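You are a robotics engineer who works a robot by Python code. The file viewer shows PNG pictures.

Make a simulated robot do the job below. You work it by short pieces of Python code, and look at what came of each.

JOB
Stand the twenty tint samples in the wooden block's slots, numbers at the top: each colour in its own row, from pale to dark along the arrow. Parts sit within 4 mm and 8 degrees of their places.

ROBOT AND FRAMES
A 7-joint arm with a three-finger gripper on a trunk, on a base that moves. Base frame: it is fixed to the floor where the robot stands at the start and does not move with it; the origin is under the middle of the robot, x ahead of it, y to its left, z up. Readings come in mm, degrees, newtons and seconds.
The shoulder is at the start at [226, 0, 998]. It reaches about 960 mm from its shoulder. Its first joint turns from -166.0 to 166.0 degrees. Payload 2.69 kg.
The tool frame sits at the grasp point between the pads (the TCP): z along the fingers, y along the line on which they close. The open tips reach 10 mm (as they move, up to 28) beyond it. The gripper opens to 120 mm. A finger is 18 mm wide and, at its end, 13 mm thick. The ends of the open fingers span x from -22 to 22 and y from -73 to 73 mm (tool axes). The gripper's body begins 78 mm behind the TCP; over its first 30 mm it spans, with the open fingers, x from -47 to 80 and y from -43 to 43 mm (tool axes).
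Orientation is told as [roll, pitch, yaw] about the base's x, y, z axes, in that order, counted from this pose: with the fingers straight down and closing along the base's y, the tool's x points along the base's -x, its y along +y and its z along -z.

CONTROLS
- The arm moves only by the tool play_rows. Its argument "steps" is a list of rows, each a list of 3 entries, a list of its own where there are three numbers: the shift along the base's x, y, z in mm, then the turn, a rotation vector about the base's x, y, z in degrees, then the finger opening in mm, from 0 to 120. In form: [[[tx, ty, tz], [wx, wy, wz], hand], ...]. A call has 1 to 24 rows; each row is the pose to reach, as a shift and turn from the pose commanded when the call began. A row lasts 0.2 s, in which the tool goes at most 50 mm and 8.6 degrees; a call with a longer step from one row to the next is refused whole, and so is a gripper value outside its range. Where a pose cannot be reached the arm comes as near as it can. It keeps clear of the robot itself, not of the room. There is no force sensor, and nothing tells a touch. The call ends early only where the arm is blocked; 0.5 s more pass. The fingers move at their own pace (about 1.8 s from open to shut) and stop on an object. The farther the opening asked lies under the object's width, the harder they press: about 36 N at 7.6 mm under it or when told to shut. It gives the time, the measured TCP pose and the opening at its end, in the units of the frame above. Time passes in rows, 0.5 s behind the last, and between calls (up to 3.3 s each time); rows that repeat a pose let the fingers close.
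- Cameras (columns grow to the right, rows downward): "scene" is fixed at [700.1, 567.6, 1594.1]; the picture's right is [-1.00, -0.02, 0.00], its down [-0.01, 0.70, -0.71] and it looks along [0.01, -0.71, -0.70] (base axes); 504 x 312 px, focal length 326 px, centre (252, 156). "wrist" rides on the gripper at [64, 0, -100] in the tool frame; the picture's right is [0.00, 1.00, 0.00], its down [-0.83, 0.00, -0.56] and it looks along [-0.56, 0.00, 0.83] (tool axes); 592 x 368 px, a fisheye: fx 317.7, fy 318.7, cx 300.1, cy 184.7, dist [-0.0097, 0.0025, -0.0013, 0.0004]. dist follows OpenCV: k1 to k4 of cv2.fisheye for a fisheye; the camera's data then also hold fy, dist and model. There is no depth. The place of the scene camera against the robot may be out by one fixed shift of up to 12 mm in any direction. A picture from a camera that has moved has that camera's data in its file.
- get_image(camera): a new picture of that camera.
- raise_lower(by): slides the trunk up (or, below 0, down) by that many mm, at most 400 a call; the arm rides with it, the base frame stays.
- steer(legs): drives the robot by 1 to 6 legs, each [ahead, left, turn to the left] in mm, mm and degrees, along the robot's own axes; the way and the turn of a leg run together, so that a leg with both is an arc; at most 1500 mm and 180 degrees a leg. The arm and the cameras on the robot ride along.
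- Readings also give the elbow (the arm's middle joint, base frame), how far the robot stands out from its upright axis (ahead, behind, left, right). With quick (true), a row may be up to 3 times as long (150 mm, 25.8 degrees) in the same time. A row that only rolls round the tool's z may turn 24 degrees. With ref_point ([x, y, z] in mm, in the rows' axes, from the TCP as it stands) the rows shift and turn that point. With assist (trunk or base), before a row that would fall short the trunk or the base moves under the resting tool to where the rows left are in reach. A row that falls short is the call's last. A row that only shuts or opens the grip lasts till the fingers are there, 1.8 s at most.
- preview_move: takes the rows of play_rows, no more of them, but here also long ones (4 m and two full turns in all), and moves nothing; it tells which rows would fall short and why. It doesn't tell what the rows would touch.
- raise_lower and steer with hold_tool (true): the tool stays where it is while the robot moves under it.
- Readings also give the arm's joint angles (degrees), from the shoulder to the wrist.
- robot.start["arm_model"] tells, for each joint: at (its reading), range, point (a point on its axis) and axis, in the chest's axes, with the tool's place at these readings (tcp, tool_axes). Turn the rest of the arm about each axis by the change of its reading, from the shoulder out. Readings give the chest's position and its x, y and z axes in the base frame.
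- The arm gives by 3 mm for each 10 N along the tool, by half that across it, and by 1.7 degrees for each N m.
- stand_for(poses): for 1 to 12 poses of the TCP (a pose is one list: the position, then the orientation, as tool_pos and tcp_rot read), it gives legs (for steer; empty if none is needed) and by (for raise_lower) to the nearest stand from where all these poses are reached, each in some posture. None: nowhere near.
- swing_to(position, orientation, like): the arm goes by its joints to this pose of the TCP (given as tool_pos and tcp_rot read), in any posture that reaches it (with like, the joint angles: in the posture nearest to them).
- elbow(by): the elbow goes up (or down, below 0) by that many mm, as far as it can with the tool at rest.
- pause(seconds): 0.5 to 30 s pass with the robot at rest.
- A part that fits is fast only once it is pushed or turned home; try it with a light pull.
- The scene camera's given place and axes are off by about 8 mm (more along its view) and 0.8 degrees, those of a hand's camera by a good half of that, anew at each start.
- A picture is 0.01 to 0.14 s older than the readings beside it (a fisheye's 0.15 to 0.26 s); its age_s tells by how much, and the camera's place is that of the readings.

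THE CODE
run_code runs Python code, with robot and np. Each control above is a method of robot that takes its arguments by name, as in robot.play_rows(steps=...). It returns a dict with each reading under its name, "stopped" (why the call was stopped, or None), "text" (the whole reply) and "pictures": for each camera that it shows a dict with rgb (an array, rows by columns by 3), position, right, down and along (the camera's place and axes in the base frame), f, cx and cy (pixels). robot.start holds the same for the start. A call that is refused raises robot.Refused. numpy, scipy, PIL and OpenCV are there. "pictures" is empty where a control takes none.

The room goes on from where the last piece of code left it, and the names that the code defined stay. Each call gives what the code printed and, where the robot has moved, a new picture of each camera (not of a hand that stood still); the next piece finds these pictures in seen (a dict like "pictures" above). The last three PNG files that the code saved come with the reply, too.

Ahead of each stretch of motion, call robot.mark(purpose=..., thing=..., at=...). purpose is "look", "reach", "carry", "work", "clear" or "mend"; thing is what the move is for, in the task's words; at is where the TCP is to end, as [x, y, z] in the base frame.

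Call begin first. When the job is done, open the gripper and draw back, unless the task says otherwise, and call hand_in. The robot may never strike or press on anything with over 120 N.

Request:
begin()

```text
The code runs in /workdir/runs/start0.
t: 0.0
tool_pos: [273.9, -365.7, 1007.0]
tcp_rot: [0.1, 0.1, -0.1]
opening: 120.1
joint angles: [18.7, 109.9, 62.2, 115.6, 59.1, 104.4, 36.8]
elbow: [530.5, -136.3, 1135.1]
trunk travel left (down, up): [-575.0, 38.0]
robot x, y, heading: [2.6, 0.7, -0.1]
stands out: [603.0, 306.0, 306.0, 448.0]
chest position: [125.7, -0.3, 997.4]
chest axes: [[1.0, 0.0, 0.0], [0.0, 1.0, 0.0], [0.0, 0.0, 1.0]]
at 0 s; pictures: scene, wrist
```

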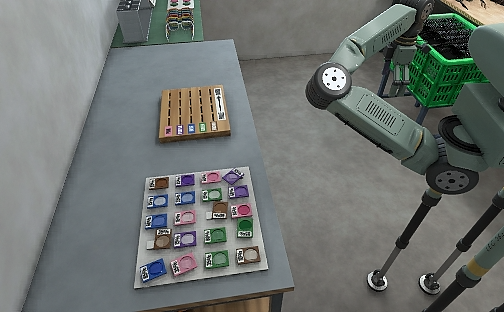

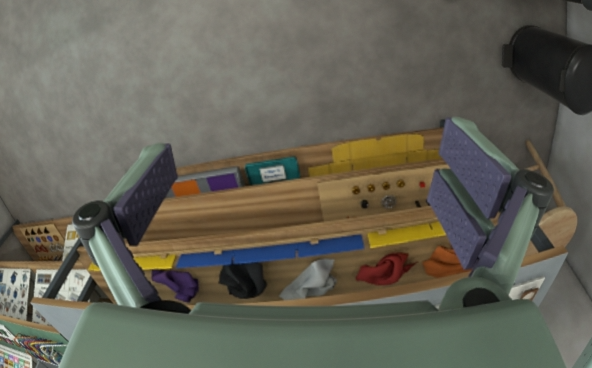

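```python
import pprint, cv2
from PIL import Image
s=robot.start
for k,v in s.items():
    if k!='pictures': print(k, v)
for c,p in s['pictures'].items():
    print(c,{k:v for k,v in p.items() if k!='rgb'})
im=Image.fromarray(s['pictures']['scene']['rgb'])
im.crop((120,155,290,300)).resize((1360,1160),Image.BICUBIC).save('a.png')
im.crop((145,75,245,150)).resize((1200,900),Image.BICUBIC).save('b.png')
im.resize((1512,936),Image.BICUBIC).save('c.png')
print([m for m in dir(robot) if not m.startswith('_')])
```

```text
stopped None
text t: 0.0
tool_pos: [273.9, -365.7, 1007.0]
tcp_rot: [0.1, 0.1, -0.1]
opening: 120.1
joint angles: [18.7, 109.9, 62.2, 115.6, 59.1, 104.4, 36.8]
elbow: [530.5, -136.3, 1135.1]
trunk travel left (down, up): [-575.0, 38.0]
robot x, y, heading: [2.6, 0.7, -0.1]
stands out: [603.0, 306.0, 306.0, 448.0]
chest position: [125.7, -0.3, 997.4]
chest axes: [[1.0, 0.0, 0.0], [0.0, 1.0, 0.0], [0.0, 0.0, 1.0]]
t 0.0
tool_pos [273.9, -365.7, 1007.0]
tcp_rot [0.1, 0.1, -0.1]
opening 120.1
joint angles [18.7, 109.9, 62.2, 115.6, 59.1, 104.4, 36.8]
elbow [530.5, -136.3, 1135.1]
trunk travel left (down, up) [-575.0, 38.0]
robot x, y, heading [2.6, 0.7, -0.1]
stands out [603.0, 306.0, 306.0, 448.0]
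chest position [125.7, -0.3, 997.4]
chest axes [[1.0, 0.0, 0.0], [0.0, 1.0, 0.0], [0.0, 0.0, 1.0]]
arm_model {'at': [18.66, 109.91, 62.19, 115.57, 59.14, 104.39, 36.82], 'range': [[-164.0, 164.0], [-66.0, 124.0], [-147.0, 147.0], [2.0, 147.0], [-164.0, 164.0], [-115.0, 115.0], [-172.0, 172.0]], 'point': [[100.0, 0.0, 100.0], [100.0, 0.0, 0.0], [196.2, -32.5, 36.8], [405.4, -136.1, 138.0], [337.8, -224.5, 184.2], [148.0, -366.5, 245.1], [148.0, -366.5, 175.1]], 'axis': [[0.0, 0.0, -1.0], [-0.3199, -0.9475, 0.0], [0.8909, -0.3008, 0.3405], [0.1361, -0.5384, -0.8316], [-0.7755, -0.5803, 0.2488], [0.599, -0.8007, -0.0005], [-0.0005, 0.0002, -1.0]], 'slides': [False, False, False, False, False, False, False], 'tcp': [147.9, -366.5, 9.7], 'tool_axes': [[-1.0, 0.0004, 0.0005], [0.0004, 1.0, 0.0002], [-0.0005, 0.0002, -1.0]]}
scene {'position': array([ 700.1,  567.6, 1594.1]), 'right': array([-0.9999, -0.017 ,  0.    ]), 'down': array([-0.0119,  0.7005, -0.7136]), 'along': array([ 0.0121, -0.7135, -0.7006]), 'f': 325.7, 'cx': 252.0, 'cy': 156.0, 'age_s': 0.097}
wrist {'position': array([ 210.9, -364.9, 1106.8]), 'right': array([-4.7e-03,  1.0e+00,  6.0e-04]), 'down': array([0.8314, 0.0036, 0.5557]), 'along': array([ 0.5557,  0.0032, -0.8314]), 'f': 317.7, 'cx': 300.1, 'cy': 184.7, 'fy': 318.7, 'dist': array([-0.0097,  0.0025, -0.0013,  0.0004]), 'model': 'fisheye', 'age_s': 0.228}
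['Refused', 'start']
at 0 s; pictures: a.png, b.png, c.png
```

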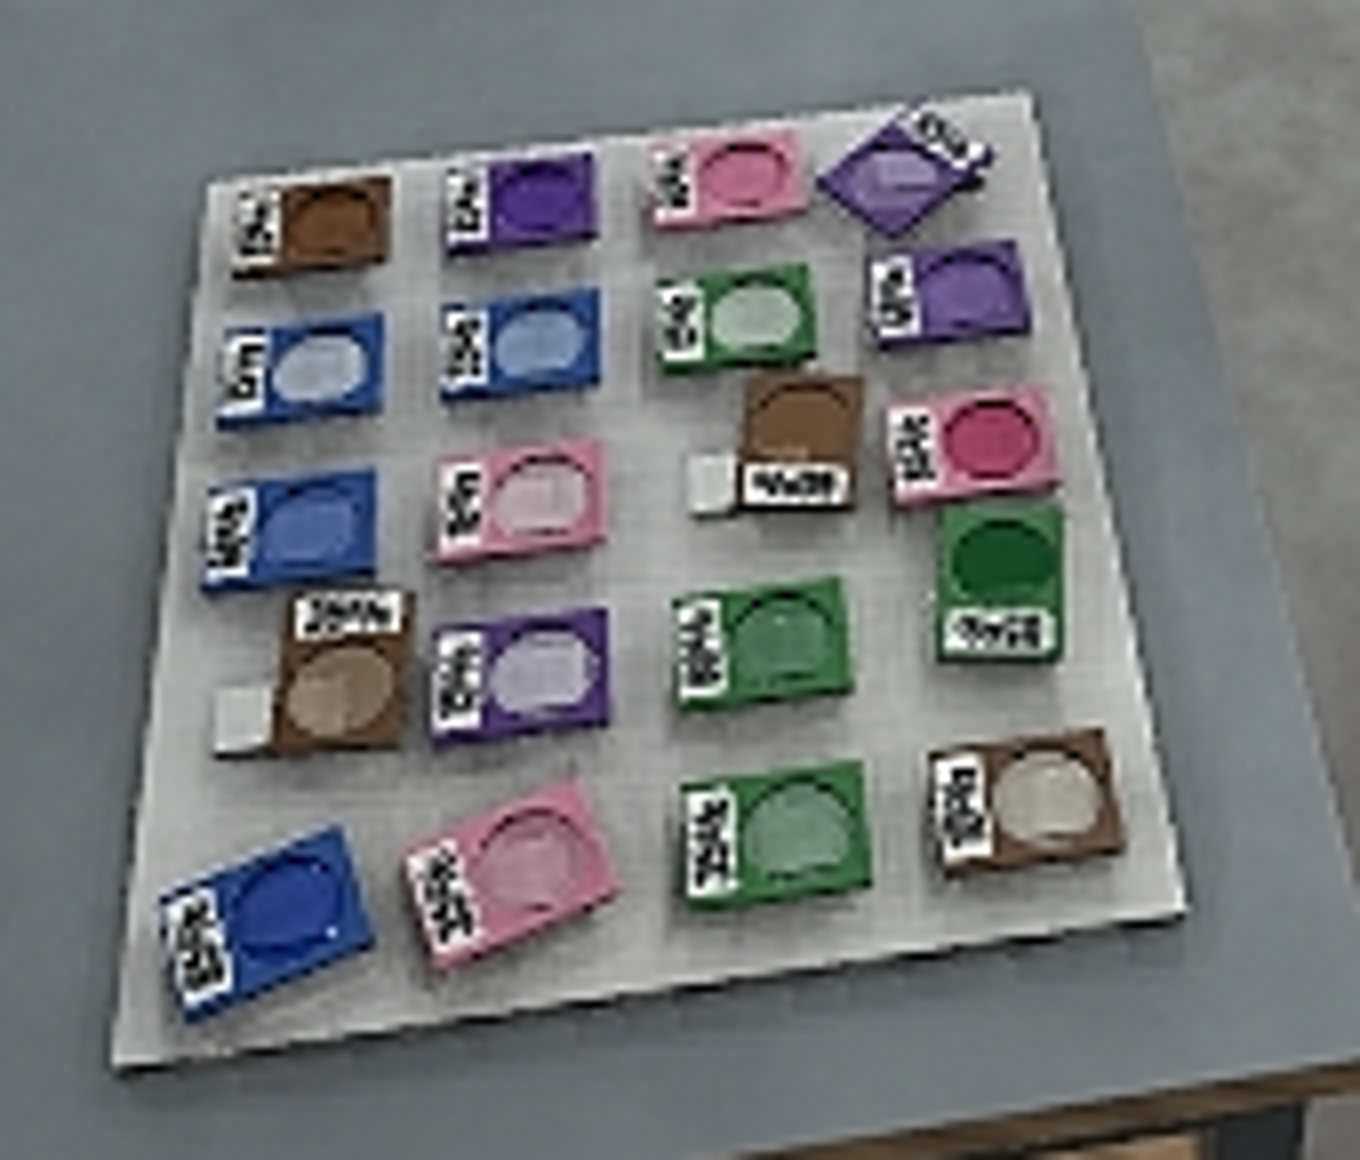

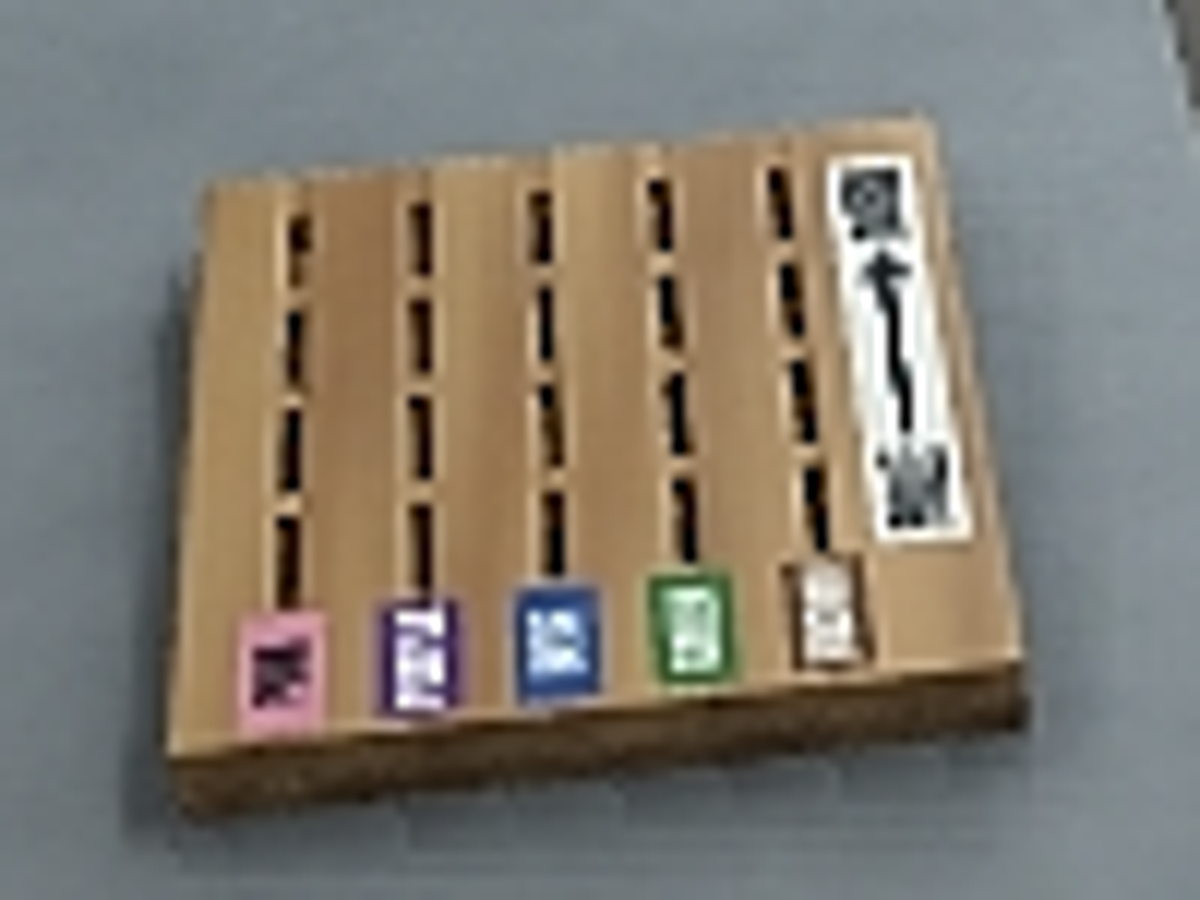

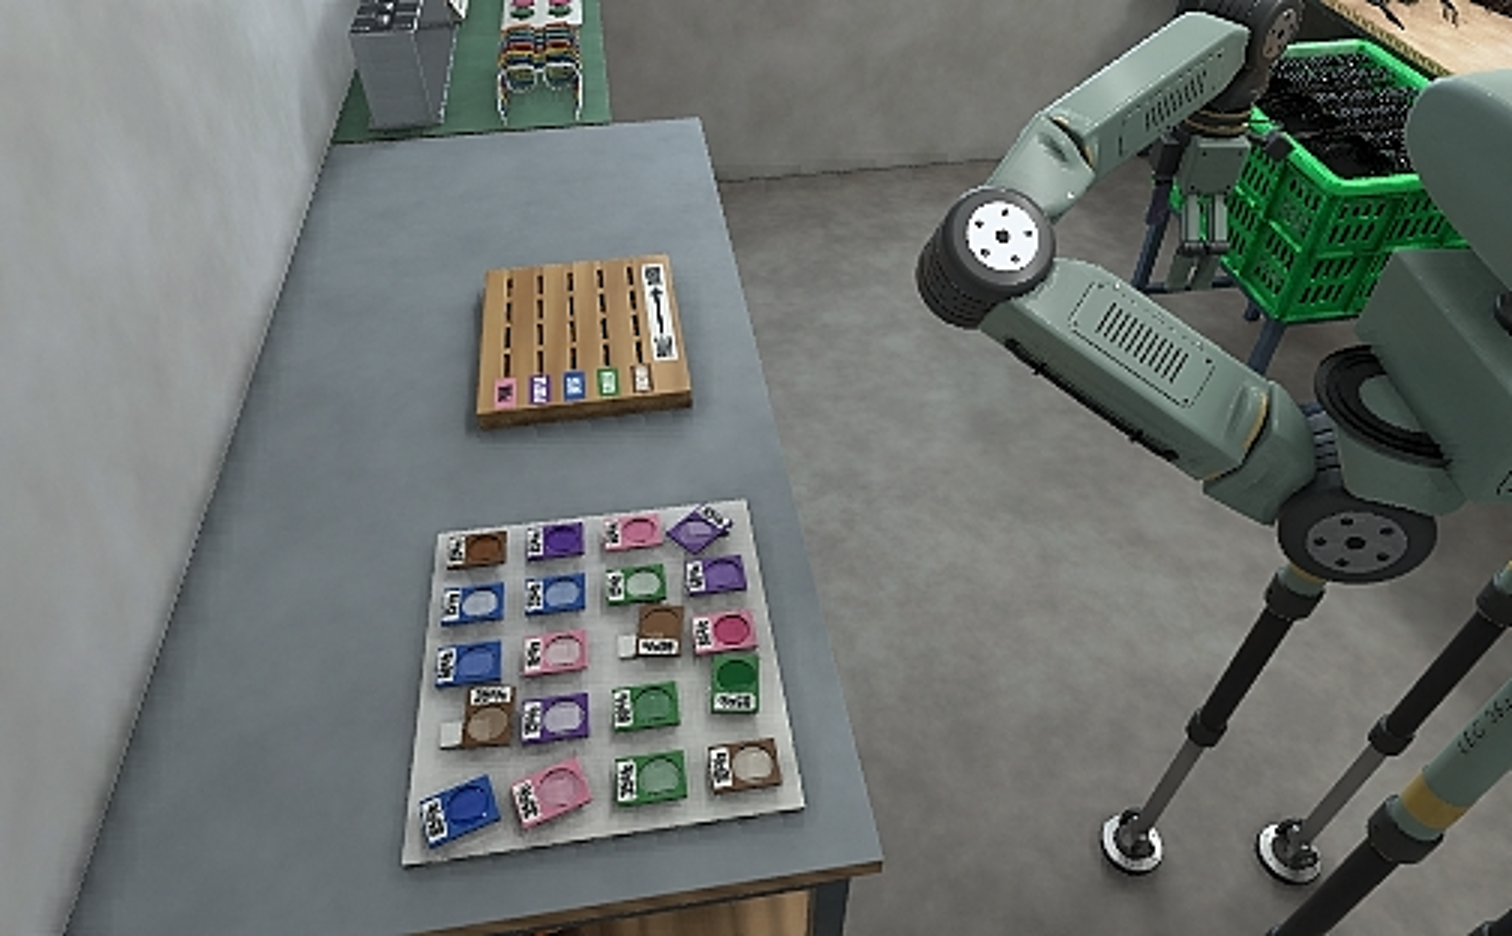

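```python
import time
from scipy.spatial.transform import Rotation as Rot
from scipy.optimize import least_squares
np.set_printoptions(precision=2,suppress=True,linewidth=160)
AM=s['arm_model']
Q0=np.array(AM['at']); PT=np.array(AM['point']); AX=np.array(AM['axis']); AX/=np.linalg.norm(AX,axis=1)[:,None]
RNG=np.array(AM['range']); TCP0=np.array(AM['tcp']); TA0=np.array(AM['tool_axes']).T
def rod(a,t):
    K=np.array([[0,-a[2],a[1]],[a[2],0,-a[0]],[-a[1],a[0],0]])
    return np.eye(3)+np.sin(t)*K+(1-np.cos(t))*K@K
def fk(q,full=False):
    R=np.eye(3);p=np.zeros(3);pts=[];axs=[]
    for i in range(7):
        pts.append(R@PT[i]+p);axs.append(R@AX[i])
        Ri=rod(AX[i],np.radians(q[i]-Q0[i]))
        p=p+R@(PT[i]-Ri@PT[i]);R=R@Ri
    if full: return R@TCP0+p,R@TA0,np.array(pts),np.array(axs)
    return R@TCP0+p,R@TA0
RD=np.diag([-1.,1,-1])
def rpy2R(r): return Rot.from_euler('xyz',r,degrees=True).as_matrix()@RD
def R2rpy(R): return Rot.from_matrix(R@RD.T).as_euler('xyz',degrees=True)
def Rz(a): return Rot.from_euler('z',a,degrees=True).as_matrix()
def Ry(a): return Rot.from_euler('y',a,degrees=True).as_matrix()
def Rx(a): return Rot.from_euler('x',a,degrees=True).as_matrix()
def ray(c,u,v):
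    if c.get('model')=='fisheye':
        x=(u-c['cx'])/c['f'];y=(v-c['cy'])/c['fy'];td=np.hypot(x,y);t=td;k=c['dist']
        for _ in range(8): t=td/(1+k[0]*t**2+k[1]*t**4+k[2]*t**6+k[3]*t**8)
        sc=np.sin(t)/max(td,1e-9);d=c['right']*x*sc+c['down']*y*sc+c['along']*np.cos(t)
    else:
        d=c['along']+(u-c['cx'])/c['f']*c['right']+(v-c['cy'])/c['f']*c['down']
    return d/np.linalg.norm(d)
def hit(c,u,v,z):
    d=ray(c,u,v);return c['position']+d*(z-c['position'][2])/d[2]
def proj(c,P):
    P=np.asarray(P,float);D=P-c['position'];x=D@c['right'];y=D@c['down'];z=D@c['along']
    if c.get('model')=='fisheye':
        r=np.hypot(x,y);t=np.arctan2(r,z);k=c['dist'];td=t*(1+k[0]*t**2+k[1]*t**4+k[2]*t**6+k[3]*t**8)
        sc=td/np.maximum(r,1e-9)
        return np.stack([c['cx']+c['f']*x*sc,c['cy']+c['fy']*y*sc],-1)
    return np.stack([c['cx']+c['f']*x/z,c['cy']+c['f']*y/z],-1)
S0=s['pictures']['scene'];W0=s['pictures']['wrist']
for z in (750,800,850,900):
    print(z)
    print(' tray',[hit(S0,u,v,z)[:2].round() for u,v in [(145.6,177.6),(248.5,166),(267.8,268.5),(133.6,287.4)]])
    print(' block',[hit(S0,u,v,z+25)[:2].round() for u,v in [(162,90),(222.3,84.2),(229.7,129.3),(158.6,137.3)]])
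    print(' table',[hit(S0,u,v,z)[:2].round() for u,v in [(293,287),(233,39),(110,47.5),(22,310)]])
Image.fromarray(W0['rgb']).resize((1776,1104),Image.BICUBIC).save('a.png')
```

```text
750
 tray [array([1082., -179.]), array([ 726., -241.]), array([664., 147.]), array([1017.,  205.])]
 block [array([1129., -686.]), array([ 860., -739.]), array([ 804., -414.]), array([1072., -362.])]
 table [array([599., 197.]), array([  842., -1264.]), array([ 1524., -1146.]), array([1280.,  266.])]
800
 tray [array([1059., -135.]), array([ 725., -193.]), array([666., 172.]), array([998., 226.])]
 block [array([1102., -609.]), array([ 850., -659.]), array([ 798., -354.]), array([1049., -306.])]
 table [array([605., 219.]), array([  834., -1156.]), array([ 1476., -1044.]), array([1245.,  284.])]
850
 tray [array([1036.,  -91.]), array([ 723., -145.]), array([668., 196.]), array([979., 248.])]
 block [array([1076., -533.]), array([ 840., -579.]), array([ 791., -294.]), array([1027., -249.])]
 table [array([611., 241.]), array([  825., -1047.]), array([1427., -943.]), array([1211.,  302.])]
900
 tray [array([1014.,  -46.]), array([722., -97.]), array([670., 221.]), array([960., 269.])]
 block [array([1050., -456.]), array([ 831., -499.]), array([ 785., -235.]), array([1004., -192.])]
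 table [array([617., 263.]), array([ 817., -939.]), array([1378., -841.]), array([1177.,  320.])]
at 0 s; pictures: a.png
```

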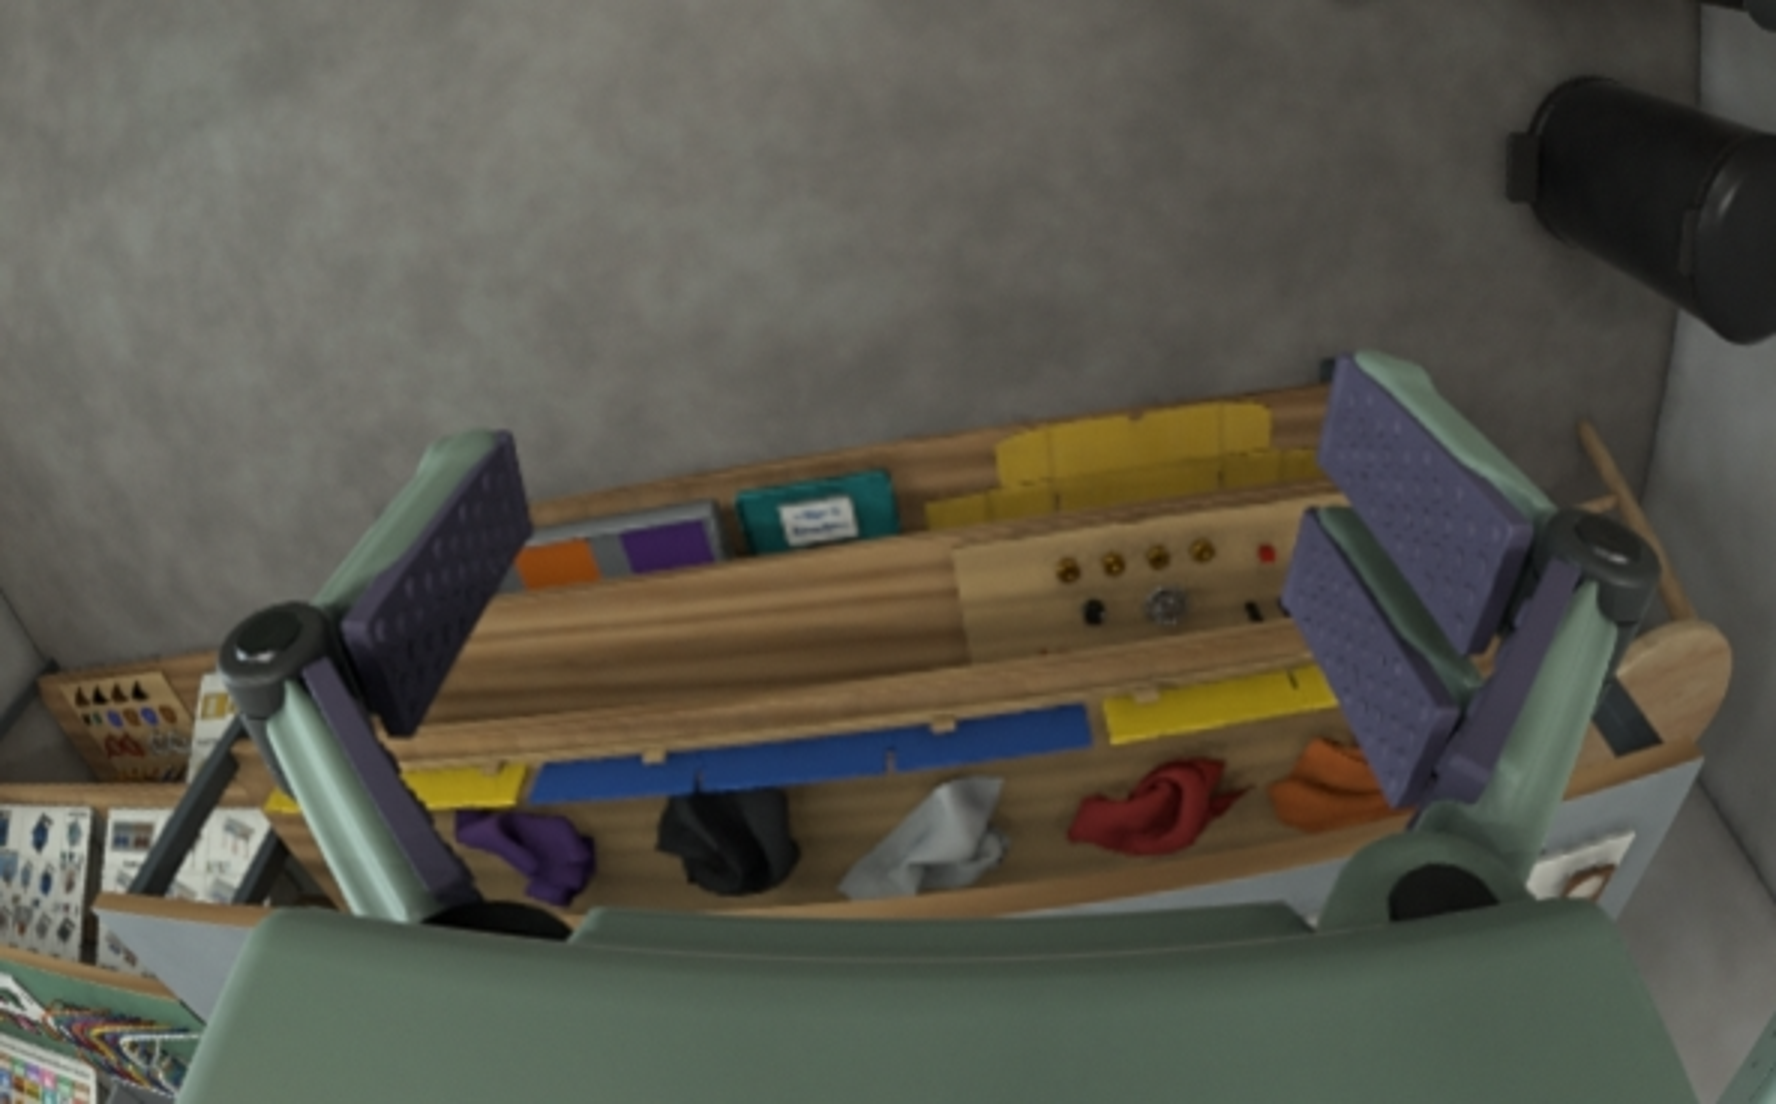

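```python
def tri(obs):
    A=np.zeros((3,3));b=np.zeros(3)
    for c,u,v in obs:
        d=ray(c,u,v);M=np.eye(3)-np.outer(d,d);A+=M;b+=M@c['position']
    P=np.linalg.solve(A,b)
    return P,[ (proj(c,P)-[u,v]).round(1) for c,u,v in obs]
print(tri([(S0,293.3,286.5),(W0,1702/3-.5,760/3-.5)]))
print(tri([(S0,232.8,39),(W0,98/3-.5,910/3-.5)]))
print(tri([(S0,267.8,268.5),(W0,1636/3-.5,831/3-.5)]))
# gripper pad corners in the tool frame
WC=dict(position=np.array([64.,0,-100]),right=np.array([0,1.,0]),down=np.array([-.8314,0,-.5557]),along=np.array([-.5557,0,.8314]),f=317.7,fy=318.7,cx=300.1,cy=184.7,dist=W0['dist'],model='fisheye')
def hitx(c,u,v,x):
    d=ray(c,u,v);return c['position']+d*(x-c['position'][0])/d[0]
for nm,(u,v),x in [('L tip near',(513,433),9),('L tip far',(533,535),-9),('L base near',(372,622),9),('L base far',(412,733),-9),('L back tip',(440,438),9),
  ('R1 tip near',(1337,360),22),('R1 tip far',(1318,465),4),('R1 base near',(1505,530),22),('R1 base far',(1462,652),4),('R2 tip near',(1305,512),-4),('R2 tip far',(1281,605),-22),('R2 base near',(1445,712),-4),('R2 base far',(1397,805),-22),('R back tip',(1420,368),22),('Lj',(268,643),11),('Rj',(1610,545),24),('Lj out',(220,665),11),('Rj out',(1660,575),24)]:
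    print(nm,hitx(WC,u/3-.5,v/3-.5,x))
```

```text
(array([602.06, 206.83, 777.23]), [array([-0.4, -0.2]), array([ 0.3, -0.4])])
(array([  833.42, -1124.82,   793.8 ]), [array([-0. ,  3.6]), array([-4.2,  3.8])])
(array([663.72, 165.75, 785.44]), [array([0.7, 0.5]), array([-0.6,  0.8])])
L tip near [  9.   -54.22  12.96]
L tip far [ -9.   -55.51  14.78]
L base near [  9.   -55.36 -30.16]
L base far [ -9.   -57.55 -28.18]
L back tip [  9.   -65.8   12.35]
R1 tip near [22.   56.9   8.71]
R1 tip far [ 4.   59.77 13.11]
R1 base near [ 22.    58.45 -32.71]
R1 base far [  4.    61.87 -29.33]
R2 tip near [-4.   59.58 13.29]
R2 tip far [-22.    60.28  14.58]
R2 base near [ -4.    62.21 -30.39]
R2 base far [-22.    63.24 -28.47]
R back tip [22.   69.75  8.14]
Lj [ 11.   -64.9  -36.76]
Rj [ 24.    68.02 -38.33]
Lj out [ 11.   -69.31 -40.66]
Rj out [ 24.    71.31 -43.43]
at 0 s; pictures: none, as the robot has not moved
```

```python
def ap(x,y): return (120+x/8-.5,155+y/8-.5)
def bp(x,y): return (145+x/12-.5,75+y/12-.5)
TH=9.7
def tf(P): return Rz(-TH)@np.asarray(P)
crn={'br85':[(240,187),(390,175),(388,255),(232,268)],'gr35':[(682,782),(862,760),(872,880),(684,900)],'br15':[(927,750),(1103,728),(1125,845),(942,868)],
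'pk15':[(437,457),(603,440),(606,535),(435,553)],'gr85':[(940,508),(1060,503),(1062,652),(940,655)],'br35':[(288,592),(415,590),(402,740),(275,745)]}
for k,v in crn.items():
    P=np.array([tf(hit(S0,*ap(*c),808)) for c in v]);print(k,P.mean(0),np.linalg.norm(P-np.roll(P,1,0),axis=1))
print('tray',[tf(hit(S0,u,v,785)) for u,v in [(145.6,177.6),(248.5,166),(267.8,268.5),(133.6,287.4)]])
print('block',[tf(hit(S0,u,v,803)) for u,v in [(162,90),(222.3,84.2),(229.7,129.3),(158.6,137.3)]])
print('block low',[tf(hit(S0,*bp(u,v),778)) for u,v in [(1030,722),(185,820)]])
print('table',[tf(hit(S0,u,v,778)) for u,v in [(293,287),(233,39),(110,47.5),(22,310)]])
for c in [(300,212),(298,288),(295,310),(293,388),(291,408),(290,492),(288,515),(287,607),(778,168),(783,243),(790,262),(795,338),(800,360),(806,445),(812,465),(820,552),(420,203),(540,192),(658,180)]:
    print(c,tf(hit(S0,*bp(*c),803)))
```

```text
br85 [ 976.32 -277.82  808.  ] [42.84 59.62 42.79 60.22]
gr35 [813.86  12.39 808.  ] [41.68 59.69 42.97 60.14]
br15 [731.83  13.17 808.  ] [42.66 59.49 42.91 59.73]
pk15 [ 895.29 -132.48  808.  ] [41.98 60.42 42.01 60.32]
gr85 [728.16 -71.59 808.  ] [60.52 43.34 61.47 42.  ]
br35 [955.13 -71.04 808.  ] [60.16 44.45 58.85 42.22]
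tray [array([1025.53, -325.44,  785.  ]), array([ 680.01, -326.36,  785.  ]), array([683.61,  49.58, 785.  ]), array([1026.31,   47.73,  785.  ])]
block [array([ 989.64, -821.38,  803.  ]), array([ 725.17, -827.98,  803.  ]), array([ 724.95, -510.23,  803.  ]), array([ 988.49, -504.26,  803.  ])]
block low [array([ 723.95, -508.04,  778.  ]), array([ 988.46, -501.5 ,  778.  ])]
table [array([628.75, 104.62, 778.  ]), array([  622.58, -1327.42,   778.  ]), array([ 1292.19, -1325.4 ,   778.  ]), array([1288.9 ,   60.17,  778.  ])]
(300, 212) [ 956.8  -799.26  803.  ]
(298, 288) [ 956.21 -750.87  803.  ]
(295, 310) [ 956.88 -737.42  803.  ]
(293, 388) [ 956.27 -690.76  803.  ]
(291, 408) [ 956.62 -679.24  803.  ]
(290, 492) [ 955.62 -631.95  803.  ]
(288, 515) [ 955.91 -619.5   803.  ]
(287, 607) [ 954.84 -571.01  803.  ]
(778, 168) [ 784.54 -801.9   803.  ]
(783, 243) [ 785.65 -753.    803.  ]
(790, 262) [ 783.91 -740.68  803.  ]
(795, 338) [ 785.04 -694.07  803.  ]
(800, 360) [ 784.15 -680.8   803.  ]
(806, 445) [ 785.23 -631.87  803.  ]
(812, 465) [ 783.96 -620.49  803.  ]
(820, 552) [ 784.44 -573.43  803.  ]
(420, 203) [ 914.01 -798.57  803.  ]
(540, 192) [ 870.95 -799.2   803.  ]
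(658, 180) [ 828.27 -800.6   803.  ]
at 0 s; pictures: none, as the robot has not moved
```

```python
def ik(p,R,q0,it=60,w=0.3):
    q=np.array(q0,float);mid=RNG.mean(1);half=(RNG[:,1]-RNG[:,0])/2
    for k in range(it):
        P,Rr,pts,axs=fk(q,True)
        e=np.r_[(p-P)/300,Rot.from_matrix(R@Rr.T).as_rotvec()]
        J=np.vstack([np.cross(axs,P-pts).T/300,axs.T])
        Ji=J.T@np.linalg.inv(J@J.T+1e-4*np.eye(6))
        n=(q-mid)/half
        g=-np.sign(n)*np.abs(n)**5/half*60
        dq=Ji@e+(np.eye(7)-Ji@J)@g*w*(k<it-6)
        m=np.abs(dq).max()
        if m>0.3:dq*=0.3/m
        q=np.clip(q+np.degrees(dq),RNG[:,0],RNG[:,1])
    P,Rr=fk(q)
    return q,np.linalg.norm(P-p)+5*np.degrees(Rot.from_matrix(R@Rr.T).magnitude())
def graspR(u,n,al,sg):
    a=np.radians(al);z=-(u*np.sin(a)+n*np.cos(a));x=sg*(u*np.cos(a)-n*np.sin(a));return np.stack([x,np.cross(z,x),z],1)
ex,ey,ez=np.eye(3)
# analytic sweep over the elbow's swivel: margins of J2, J6
L1=361.7;L2=361.7
def sweep(sh,p,R):
    w=p-235*R[:,2];d=w-sh;D=np.linalg.norm(d)
    if D>L1+L2-3 or D<210: return None
    a=d/D;r=np.sqrt(L1**2-D*D/4);up=ez-a*a[2];up/=np.linalg.norm(up);rt=np.cross(a,up)
    ph=np.radians(np.arange(-180,180,5));E=sh+d/2+r*(np.cos(ph)[:,None]*up+np.sin(ph)[:,None]*rt)
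    j2=np.degrees(np.arccos(-(E-sh)[:,2]/L1));j6=np.degrees(np.arccos(np.clip((w-E)@R[:,2]/L2,-1,1)))
    m=np.minimum(124-j2,115-j6);m=np.where(E[:,2]>900,m,-99)
    return np.degrees(ph),m
def best(sh,p,R,side):
    r=sweep(sh,p,R)
    if r is None: return -99
    ph,m=r;return m[ph*side>=0].max()
G=[np.array([x,y,815.]) for x in (741,987) for y in (-278,13)]
Pl=[np.array([x,y,z]) for x in (784,956) for y in (-775,-595) for z in (835.,880)]
for al in (25,35,45):
  print('alpha',al)
  for sx in (400,450,490,520):
    row=[]
    for sy in (-600,-500,-400,-300,-200):
        sh=np.array([sx,sy,1030.])
        row.append([ (round(min(best(sh,p+dz*ez,graspR(ex,ez,al,1),sd) for p in G for dz in (0,50))),round(min(best(sh,p,graspR(ez,-ex,al,1),sd) for p in Pl))) for sd in (1,-1)])
    print(sx,row)
```

```text
alpha 25
400 [[(-99, -99), (-99, -99)], [(-99, -99), (-99, -99)], [(-99, 52), (-99, 13)], [(-99, 51), (-99, 13)], [(3, 52), (3, 15)]]
450 [[(-99, -99), (-99, -99)], [(-99, -99), (-99, -99)], [(-99, 51), (-99, 7)], [(10, 51), (9, 8)], [(13, 52), (12, 11)]]
490 [[(-99, -99), (-99, -99)], [(-99, -99), (-99, -99)], [(-99, 51), (-99, 5)], [(14, 52), (11, 6)], [(14, 53), (12, 9)]]
520 [[(-99, -99), (-99, -99)], [(-99, -99), (-99, -99)], [(15, -99), (13, -99)], [(15, 51), (12, 4)], [(14, 53), (12, 7)]]
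alpha 35
400 [[(-99, -99), (-99, -99)], [(-99, 50), (-99, 16)], [(-99, 51), (-99, 15)], [(-99, 52), (-99, 15)], [(-99, 50), (-99, 16)]]
450 [[(-99, -99), (-99, -99)], [(-99, -99), (-99, -99)], [(-99, 51), (-99, 12)], [(-99, 51), (-99, 13)], [(3, 49), (2, 13)]]
490 [[(-99, -99), (-99, -99)], [(-99, -99), (-99, -99)], [(-99, 51), (-99, 9)], [(5, 51), (4, 9)], [(10, 50), (9, 11)]]
520 [[(-99, -99), (-99, -99)], [(-99, -99), (-99, -99)], [(-99, -99), (-99, -99)], [(11, 51), (10, 8)], [(10, 48), (9, 10)]]
alpha 45
400 [[(-99, 33), (-99, 20)], [(-99, 42), (-99, 19)], [(-99, 47), (-99, 18)], [(-99, 48), (-99, 18)], [(-99, 44), (-99, 18)]]
450 [[(-99, -99), (-99, -99)], [(-99, -99), (-99, -99)], [(-99, 48), (-99, 16)], [(-99, 47), (-99, 15)], [(-99, 44), (-99, 17)]]
490 [[(-99, -99), (-99, -99)], [(-99, -99), (-99, -99)], [(-99, 47), (-99, 13)], [(-99, 47), (-99, 13)], [(-2, 44), (-2, 13)]]
520 [[(-99, -99), (-99, -99)], [(-99, -99), (-99, -99)], [(-99, 47), (-99, 11)], [(-2, 47), (-3, 10)], [(5, 44), (5, 12)]]
at 0 s; pictures: none, as the robot has not moved
```

```python
SA={ # lens centre and label centre in the enlarged scene picture
'br85':((332,218),(256,227)),'pu85':((543,193),(467,203)),'pk60':((745,173),(674,182)),'pu35':((888,183),(945,137)),
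'bl15':((320,368),(243,376)),'bl35':((541,341),(464,349)),'gr15':((755,313),(680,322)),'pu60':((968,290),(894,296)),
'bl60':((310,527),(228,532)),'pk15':((542,496),(462,505)),'br60':((802,422),(795,486)),'pk85':((992,440),(914,447)),
'br35':((340,688),(350,614)),'pu15':((541,670),(457,682)),'gr60':((785,638),(701,650)),'gr85':((1000,560),(1000,632)),
'bl85':((288,908),(196,945)),'pk35':((530,858),(443,895)),'gr35':((797,829),(711,841)),'br15':((1047,797),(961,806))}
SP={}
for k,(a,b) in SA.items():
    A=tf(hit(S0,*ap(*a),808));B=tf(hit(S0,*ap(*b),808));u=(B-A)/np.linalg.norm(B-A)
    SP[k]=(A+u*7.5,u);print(k,SP[k][0],round(np.degrees(np.arctan2(u[1],u[0]))),round(np.linalg.norm(B-A),1))
for al in (25,35):
  for sx in (490,515):
    for sy in (-300,-250,-200,-150,-100):
        sh=np.array([sx,sy,1030.]);res={}
        for k,(c,u) in SP.items():
            R=graspR(u,ez,al,1);res[k]=round(min(best(sh,c+u*12-R[:,2]*20+dz*ez,R,1) for dz in (0,50)))
        R=graspR(ez,-ex,al,1)
        print(al,sx,sy,sorted(res.items(),key=lambda t:t[1])[:4],round(min(best(sh,p-20*R[:,2],R,1) for p in Pl)), round(np.linalg.norm(SP['pu35'][0]+SP['pu35'][1]*12-graspR(SP['pu35'][1],ez,al,1)[:,2]*255-sh)))
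```

```text
br85 [ 976.29 -278.02  808.  ] 0 29.6
pu85 [ 893.01 -278.54  808.  ] 1 30.2
pk60 [ 811.99 -277.08  808.  ] 1 28.7
pu35 [ 742.05 -267.85  808.  ] -140 33.6
bl15 [ 977.38 -202.6   808.  ] -1 28.5
bl35 [ 894.65 -202.96  808.  ] -1 29.0
gr15 [ 813.   -204.08  808.  ] 0 28.8
pu60 [ 730.42 -203.32  808.  ] -3 28.8
bl60 [ 977.43 -130.8   808.  ] -5 29.0
pk15 [ 895.09 -131.18  808.  ] -1 28.6
br60 [ 793.1  -142.33  808.  ] 80 28.6
pk85 [ 730.71 -131.25  808.  ] -2 28.8
br35 [955.95 -69.7  808.  ] -94 29.2
pu15 [896.26 -58.78 808.  ] 1 28.4
gr60 [812.67 -58.67 808.  ] 1 29.0
gr85 [728.37 -71.48 808.  ] 82 29.3
bl85 [976.68  18.04 808.  ] 16 29.2
pk35 [900.21  12.59 808.  ] 17 28.9
gr35 [814.33  13.31 808.  ] 0 28.0
br15 [731.97  14.13 808.  ] -2 28.4
25 490 -300 [('pu35', -99), ('br60', 11), ('bl85', 11), ('gr85', 13)] 51 167
25 490 -250 [('pu35', -99), ('br60', 12), ('br85', 13), ('gr85', 13)] 52 186
25 490 -200 [('br85', 12), ('pu85', 12), ('br60', 12), ('gr85', 12)] 52 216
25 490 -150 [('br85', 12), ('br60', 12), ('gr85', 12), ('pu85', 13)] 49 252
25 490 -100 [('br85', 11), ('gr85', 11), ('pu85', 12), ('pk60', 12)] 44 293
25 515 -300 [('pu35', -99), ('br60', 12), ('gr85', 13), ('br85', 14)] 51 143
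25 515 -250 [('pu35', -99), ('br60', 12), ('gr85', 12), ('br85', 13)] 53 165
25 515 -200 [('pu35', -99), ('br85', 12), ('br60', 12), ('gr85', 12)] 52 198
25 515 -150 [('gr85', 11), ('pu85', 12), ('bl15', 12), ('br60', 12)] 48 237
25 515 -100 [('br85', 11), ('br60', 11), ('gr85', 11), ('pu85', 12)] 44 280
35 490 -300 [('pu35', -99), ('bl85', -99), ('br60', 8), ('gr85', 8)] 51 149
35 490 -250 [('pu35', -99), ('bl85', -2), ('br60', 7), ('br85', 9)] 51 178
35 490 -200 [('bl85', 4), ('br60', 8), ('br85', 9), ('bl15', 9)] 48 214
35 490 -150 [('br60', 8), ('bl85', 8), ('br85', 9), ('pu85', 9)] 45 256
35 490 -100 [('bl15', 8), ('br85', 9), ('pu85', 9), ('pk60', 9)] -99 300
35 515 -300 [('pu35', -99), ('bl85', -2), ('br60', 8), ('gr85', 9)] 51 127
35 515 -250 [('pu35', -99), ('bl85', 5), ('br60', 8), ('br85', 10)] 49 160
35 515 -200 [('pu35', -99), ('br60', 8), ('br85', 9), ('bl85', 9)] 47 200
35 515 -150 [('br85', 9), ('pu85', 9), ('bl15', 9), ('br60', 9)] 44 244
35 515 -100 [('gr85', 8), ('br85', 9), ('pu85', 9), ('pk60', 9)] 41 290
at 0 s; pictures: none, as the robot has not moved
```

```python
BT=np.array([274.,-160,0])
def pose6(p,R): return [float(x) for x in p]+[float(x) for x in R2rpy(R)]
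CH=np.array([125.7,-0.3,997.4])
tests={}
for k in ('br85','bl85','pk60','pu35','br35','gr85','br15'):
    c,u=SP[k];R=graspR(u,ez,30,1);tests[k]=(c+u*12-R[:,2]*20-BT,R)
R=graspR(ez,-ex,30,1)
for i,p in enumerate(Pl[::2]): tests['pl%d'%i]=(p-20*R[:,2]-BT,R)
for k,(p,R) in tests.items():
    r=robot.stand_for(poses=[pose6(p,R)])
    print(k,p,r['text'] if isinstance(r,dict) else r)
    sols=[]
    for q0 in ([40,100,-70,90,-60,90,0],[-40,100,70,90,60,90,0],[40,100,-70,90,120,-90,0],[-40,100,70,90,-120,-90,0]):
        for j7 in (-120,0,120):
            q0[6]=j7;q,e=ik(p-CH-[0,0,30],R,q0)
            if e<1 and not any(np.abs(q-x).max()<15 for x in sols): sols.append(q)
    for q in sols: print('    ',q.round(), (fk(q,True)[2][3]+CH+[0,0,30]).round())
```

```text
br85 [ 724.29 -117.85  825.32] legs: [[75.0, 0.0, 0.0]]
by: 0.0
     [  44.  103. -108.   71.  -60.  105.   23.] [ 503. -223. 1096.]
     [-24.  99. 103.  71.  55. 102. -46.] [ 566.  112. 1078.]
     [  45.   98. -101.   71.  114. -110. -155.] [ 501. -231. 1071.]
     [ -25.   95.   96.   71. -119. -106.  131.] [ 567.  117. 1053.]
bl85 [723.79 184.22 825.32] legs: [[75.0, 0.0, 0.0]]
by: 0.0
     [  11.  100. -107.   64.  -56.  105.   34.] [ 582.  -34. 1082.]
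     [-50. 101. 108.  64.  58. 106. -28.] [ 481.  249. 1086.]
     [  12.   96.  -99.   64.  117. -109. -143.] [ 584.  -40. 1057.]
     [ -51.   97.  100.   64. -115. -110.  150.] [ 479.  256. 1062.]
pk60 [ 559.99 -116.67  825.32] legs: []
by: 0.0
     [ 69. 104. -99. 111. -62. 100.  38.] [ 387. -314. 1108.]
     [-41.  98.  95. 111.  57.  93. -69.] [ 518.  207. 1072.]
     [  69.  100.  -97.  111.  116. -103. -140.] [ 385. -320. 1086.]
     [ -41.   94.   92.  111. -121.  -97.  109.] [ 519.  210. 1048.]
pu35 [ 451.18 -121.98  825.32] legs: []
by: -100.0
br35 [680.3   68.36 825.32] legs: []
by: 0.0
     [ 64.  91. -90. 115. -71.  65. 141.] [ 418. -307. 1033.]
     [-50. 106. 101. 115.  95.  99.  31.] [ 477.  241. 1123.]
     [ 63.  81. -84. 115. 101. -75. -36.] [ 419. -301.  973.]
     [ -50.  105.  100.  115.  -84. -101. -148.] [ 478.  244. 1115.]
gr85 [457.35 110.32 825.32] legs: []
by: 0.0
     [ 24. 107. -97. 136. -69. 101.  26.] [ 555. -112. 1127.]
     [-110.   91.   90.  136.   60.   81. -105.] [ 133.  349. 1034.]
     [  25.  104.  -95.  136.  110. -103. -152.] [ 559. -115. 1109.]
     [-110.   86.   88.  136. -117.  -85.   73.] [ 134.  349. 1002.]
br15 [479.96 173.28 825.32] legs: []
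by: 0.0
     [ 37.  94. -92. 122. -57.  87.  86.] [ 535. -187. 1054.]
     [-85. 105.  98. 122.  65. 100. -33.] [ 293.  343. 1118.]
     [ 37.  90. -90. 122. 120. -91. -92.] [ 535. -188. 1030.]
     [ -85.  102.   96.  122. -113. -103.  146.] [ 291.  348. 1097.]
pl0 [ 492.68 -615.    845.  ] legs: [[0.0, -75.0, 0.0]]
by: 0.0
     [119.  70. -71.  73. -66.  64. -59.] [  92. -316.  912.]
     [  52.  101.  116.   73.  121.  102. -123.] [ 421. -300. 1081.]
     [114.  61. -57.  73. 100. -73. 124.] [ 119. -309.  872.]
     [  50.   98.  112.   73.  -54. -104.   59.] [ 428. -297. 1065.]
pl1 [ 492.68 -435.    845.  ] legs: []
by: 0.0
     [140.  63. -83. 115. -81.  55. -35.] [   1. -236.  870.]
     [135.  48. -71. 115. -91.  70. -34.] [  52. -218.  797.]
     [  30.  110.  114.  115.  118.  109. -143.] [ 506. -202. 1134.]
     [135.  48. -70. 115.  89. -71. 146.] [  53. -218.  795.]
     [  31.  110.  114.  115.  -63. -109.   37.] [ 505. -203. 1136.]
pl2 [ 664.68 -615.    845.  ] legs: [[75.0, -75.0, 0.0]]
by: 0.0
     [ 97.  73. -71.  59. -69.  55. -55.] [ 216. -350.  935.]
     [  42.   96.  113.   59.  132.   88. -107.] [ 471. -265. 1052.]
     [ 93.  66. -56.  59.  96. -62. 127.] [ 236. -339.  901.]
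     [ 40.  88.  98.  59. -34. -93.  79.] [ 480. -257. 1012.]
pl3 [ 664.68 -435.    845.  ] legs: []
by: 0.0
     [114.  71. -84. 104. -92.  42. -18.] [ 120. -326.  911.]
     [  13.  102.  110.  104.  135.   98. -121.] [ 563. -113. 1092.]
     [105.  47. -60. 104.  72. -66. 156.] [ 185. -274.  794.]
     [  12.   98.  106.  104.  -40. -101.   63.] [ 570. -106. 1065.]
at 0 s; pictures: scene, wrist
```

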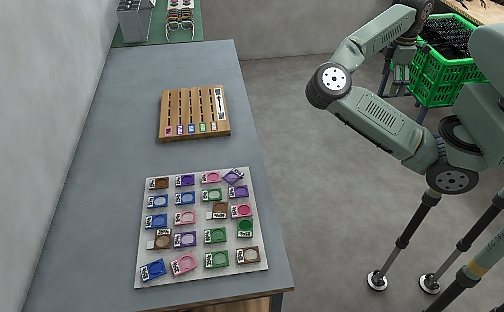

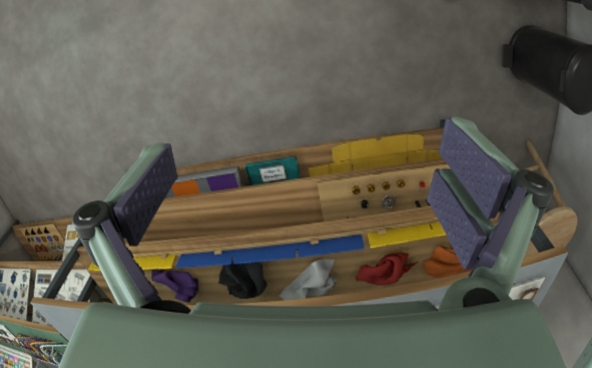

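```python
def toolR(beta,yaw=0):
    # beta: lean of the fingers toward +x (0 = straight down), camera on the far/upper side
    return Rz(yaw)@graspR(ex,ez,-beta,1)
pL=np.array([850.,-650,985])-BT;RL=toolR(38)
qL,e=ik(pL-CH,RL,[100,80,-70,90,-70,70,-30]);print(qL,e,pL,R2rpy(RL),fk(qL,True)[2][3]+CH)
for t in np.linspace(0,1,11):
    q=Q0+(qL-Q0)*t;p,R,pts,_=fk(q,True);print(q.round(),(p+CH).round(),(pts[3]+CH).round(),(pts[5]+CH).round())
pT=np.array([850.,-130,985])-BT
qT,e=ik(pT-CH,toolR(30),qL);print(qT,e,fk(qT,True)[2][3]+CH)
```

```text
[109.45  90.42 -64.5   90.1  -77.64  79.3  -17.54] 3.523295545808323e-13 [ 576. -490.  985.] [  0.  38. 180.] [ 135.84 -350.21 1015.28]
[ 19. 110.  62. 116.  59. 104.  37.] [ 274. -367. 1007.] [ 531. -136. 1135.] [ 274. -367. 1242.]
[ 28. 108.  50. 113.  45. 102.  31.] [ 168. -325. 1085.] [ 510. -180. 1130.] [ 236. -332. 1310.]
[ 37. 106.  37. 110.  32.  99.  26.] [ 107. -243. 1168.] [ 484. -220. 1124.] [ 225. -288. 1367.]
[ 46. 104.  24. 108.  18.  97.  21.] [ 106. -144. 1248.] [ 453. -256. 1116.] [ 242. -246. 1410.]
[ 55. 102.  12. 105.   4.  94.  15.] [ 167.  -57. 1309.] [ 418. -287. 1107.] [ 283. -218. 1435.]
[ 64. 100.  -1. 103.  -9.  92.  10.] [ 279.   -7. 1342.] [ 379. -313. 1096.] [ 338. -213. 1441.]
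[ 73.  98. -14. 100. -23.  89.   4.] [ 413.  -15. 1338.] [ 336. -334. 1083.] [ 395. -233. 1425.]
[ 82.  96. -26.  98. -37.  87.  -1.] [ 537.  -85. 1294.] [ 289. -349. 1068.] [ 442. -279. 1388.]
[ 91.  94. -39.  95. -50.  84.  -7.] [ 618. -205. 1214.] [ 240. -358. 1052.] [ 469. -344. 1332.]
[100.  92. -52.  93. -64.  82. -12.] [ 633. -350. 1107.] [ 188. -358. 1034.] [ 466. -419. 1258.]
[109.  90. -64.  90. -78.  79. -18.] [ 576. -490.  985.] [ 136. -350. 1015.] [ 431. -490. 1170.]
[ 70.29 105.51 -53.27 141.71 -80.81  92.18  76.77] 9.273299489315975e-13 [ 367.37 -311.99 1114.06]
at 0 s; pictures: none, as the robot has not moved
```

```python
def rows_to(p0,R0,poses,op):
    return [[[float(x) for x in p-p0],[float(x) for x in Rot.from_matrix(R@R0.T).as_rotvec(degrees=True)],op] for p,R in poses]
p0=np.array(s['tool_pos']);R0=rpy2R(s['tcp_rot'])
pre=[(np.array([480.,-250,985]),toolR(0,90)),(np.array([550.,-50,950]),toolR(0,20))]
for k in ('pl0','pl1','pl2','pl3'):
    r=robot.preview_move(steps=rows_to(p0,R0,pre+[tests['pk60'],(tests['pk60'][0]+[0,0,80],tests['pk60'][1]),(tests[k][0]+[0,0,60],tests[k][1]),tests[k]],60))
    print(k,r['text'])
for k in ('br85','bl85'):
    r=robot.preview_move(steps=rows_to(p0,R0,pre+[(tests[k][0]+[0,0,60],tests[k][1]),tests[k]],60))
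    print(k,r['text'])
print(r.keys())
```

```text
pl0 would fall short: row 2, 3, 4, 5, 6 (row 2: joint 6, 7 at its end (1 is at the shoulder); short by 176.0 mm and 57.0 degrees; another posture of the arm reaches the last pose; with assist the robot looks for a place from which the rows are in reach)
pl1 would fall short: row 2, 3, 4, 5, 6 (row 2: joint 6, 7 at its end (1 is at the shoulder); short by 176.0 mm and 57.0 degrees; another posture of the arm reaches the last pose; with assist the robot looks for a place from which the rows are in reach)
pl2 would fall short: row 2, 3, 4, 5, 6 (row 2: joint 6, 7 at its end (1 is at the shoulder); short by 176.0 mm and 57.0 degrees; another posture of the arm reaches the last pose; with assist the robot looks for a place from which the rows are in reach)
pl3 would fall short: row 2, 3, 4, 5, 6 (row 2: joint 6, 7 at its end (1 is at the shoulder); short by 176.0 mm and 57.0 degrees; another posture of the arm reaches the last pose; with assist the robot looks for a place from which the rows are in reach)
br85 would fall short: row 2, 3, 4 (row 2: joint 6, 7 at its end (1 is at the shoulder); short by 176.0 mm and 57.0 degrees; another posture of the arm reaches the last pose; with assist the robot looks for a place from which the rows are in reach)
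bl85 would fall short: row 2, 3, 4 (row 2: joint 6, 7 at its end (1 is at the shoulder); short by 176.0 mm and 57.0 degrees; another posture of the arm reaches the last pose; with assist the robot looks for a place from which the rows are in reach)
dict_keys(['stopped', 'text', 'would fall short', 'pictures'])
at 0 s; pictures: scene, wrist
```

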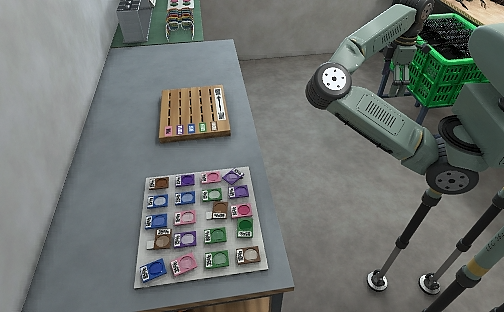

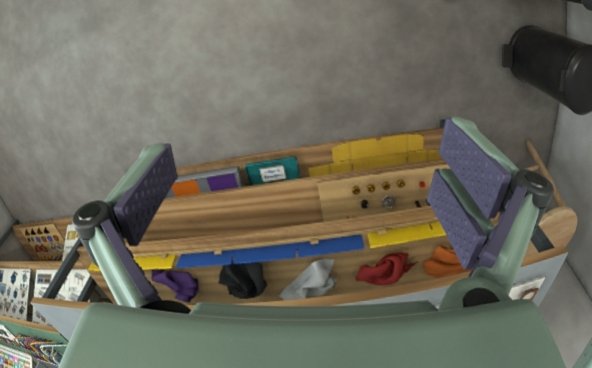

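```python
pre=[(np.array([480.,-350,960]),toolR(10,-90)),(np.array([550.,-200,930]),toolR(0,-20))]
for k in ('pl0','pl1','pl2','pl3'):
    r=robot.preview_move(steps=rows_to(p0,R0,pre+[tests['pk60'],(tests['pk60'][0]+[0,0,60],tests['pk60'][1]),(tests[k][0]+[0,0,60],tests[k][1]),tests[k]],60))
    print(k,r['text'])
for k in ('br85','bl85'):
    r=robot.preview_move(steps=rows_to(p0,R0,pre+[(tests[k][0]+[0,0,60],tests[k][1]),tests[k]],60))
    print(k,r['text'])
```

```text
pl0 would fall short: row 3, 4, 5, 6 (row 3: joint 6, 7 at its end (1 is at the shoulder); short by 41.0 mm and 100.0 degrees; another posture of the arm reaches the last pose; with assist the robot looks for a place from which the rows are in reach)
pl1 would fall short: row 3, 4, 5, 6 (row 3: joint 6, 7 at its end (1 is at the shoulder); short by 41.0 mm and 100.0 degrees; another posture of the arm reaches the last pose; with assist the robot looks for a place from which the rows are in reach)
pl2 would fall short: row 3, 4, 5, 6 (row 3: joint 6, 7 at its end (1 is at the shoulder); short by 41.0 mm and 100.0 degrees; another posture of the arm reaches the last pose; with assist the robot looks for a place from which the rows are in reach)
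pl3 would fall short: row 3, 4, 5, 6 (row 3: joint 6, 7 at its end (1 is at the shoulder); short by 41.0 mm and 100.0 degrees; another posture of the arm reaches the last pose; with assist the robot looks for a place from which the rows are in reach)
br85 would fall short: row 3, 4 (row 3: joint 6, 7 at its end (1 is at the shoulder); short by 68.0 mm and 113.0 degrees; another posture of the arm reaches the last pose; with assist the robot looks for a place from which the rows are in reach)
bl85 would fall short: row 3, 4 (row 3: joint 6, 7 at its end (1 is at the shoulder); short by 157.0 mm and 118.0 degrees; another posture of the arm reaches the last pose; with assist the robot looks for a place from which the rows are in reach)
at 0 s; pictures: scene, wrist
```

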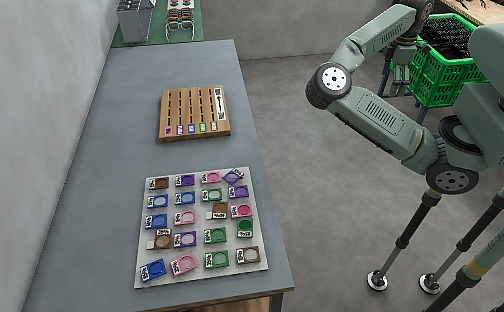

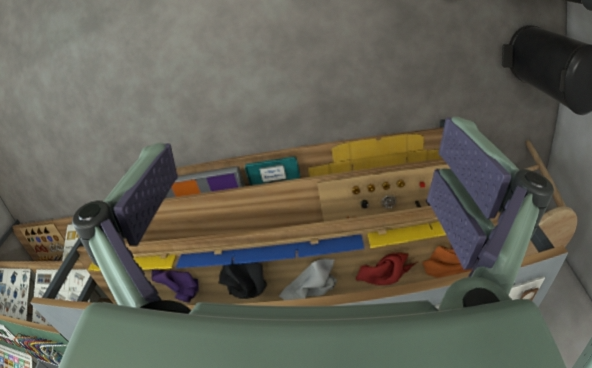

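```python
def rows_to(p0,R0,poses,op):
    out=[];last=np.zeros(3)
    for i,(p,R) in enumerate(poses):
        w=Rot.from_matrix(R@R0.T).as_rotvec(degrees=True);n=np.linalg.norm(w)
        if n>1e-6:
            w2=w/n*(n-360)
            if np.linalg.norm(w2-last)<np.linalg.norm(w-last): w=w2
        last=w
        out.append([[float(x) for x in p-p0],[float(x) for x in w],float(op if np.isscalar(op) else op[i])])
    return out
for k in ('pl0','pl1','pl2','pl3'):
    rr=rows_to(p0,R0,pre+[tests['pk60'],(tests['pk60'][0]+[0,0,60],tests['pk60'][1]),(tests[k][0]+[0,0,60],tests[k][1]),tests[k]],60)
    r=robot.preview_move(steps=rr)
    print(k,r['text'])
print(np.array([x[1] for x in rr]))
for k in ('br85','bl85'):
    r=robot.preview_move(steps=rows_to(p0,R0,pre+[(tests[k][0]+[0,0,60],tests[k][1]),tests[k]],60))
    print(k,r['text'])
```

```text
pl0 every row is in reach
pl1 every row is in reach
pl2 every row is in reach
pl3 every row is in reach
[[ -7.85   7.7   89.86]
 [  0.11  -0.16 160.1 ]
 [ 47.03   0.25 174.9 ]
 [ 47.03   0.25 174.9 ]
 [-89.93  -0.06 156.08]
 [-89.93  -0.06 156.08]]
br85 every row is in reach
bl85 every row is in reach
at 0 s; pictures: scene, wrist
```

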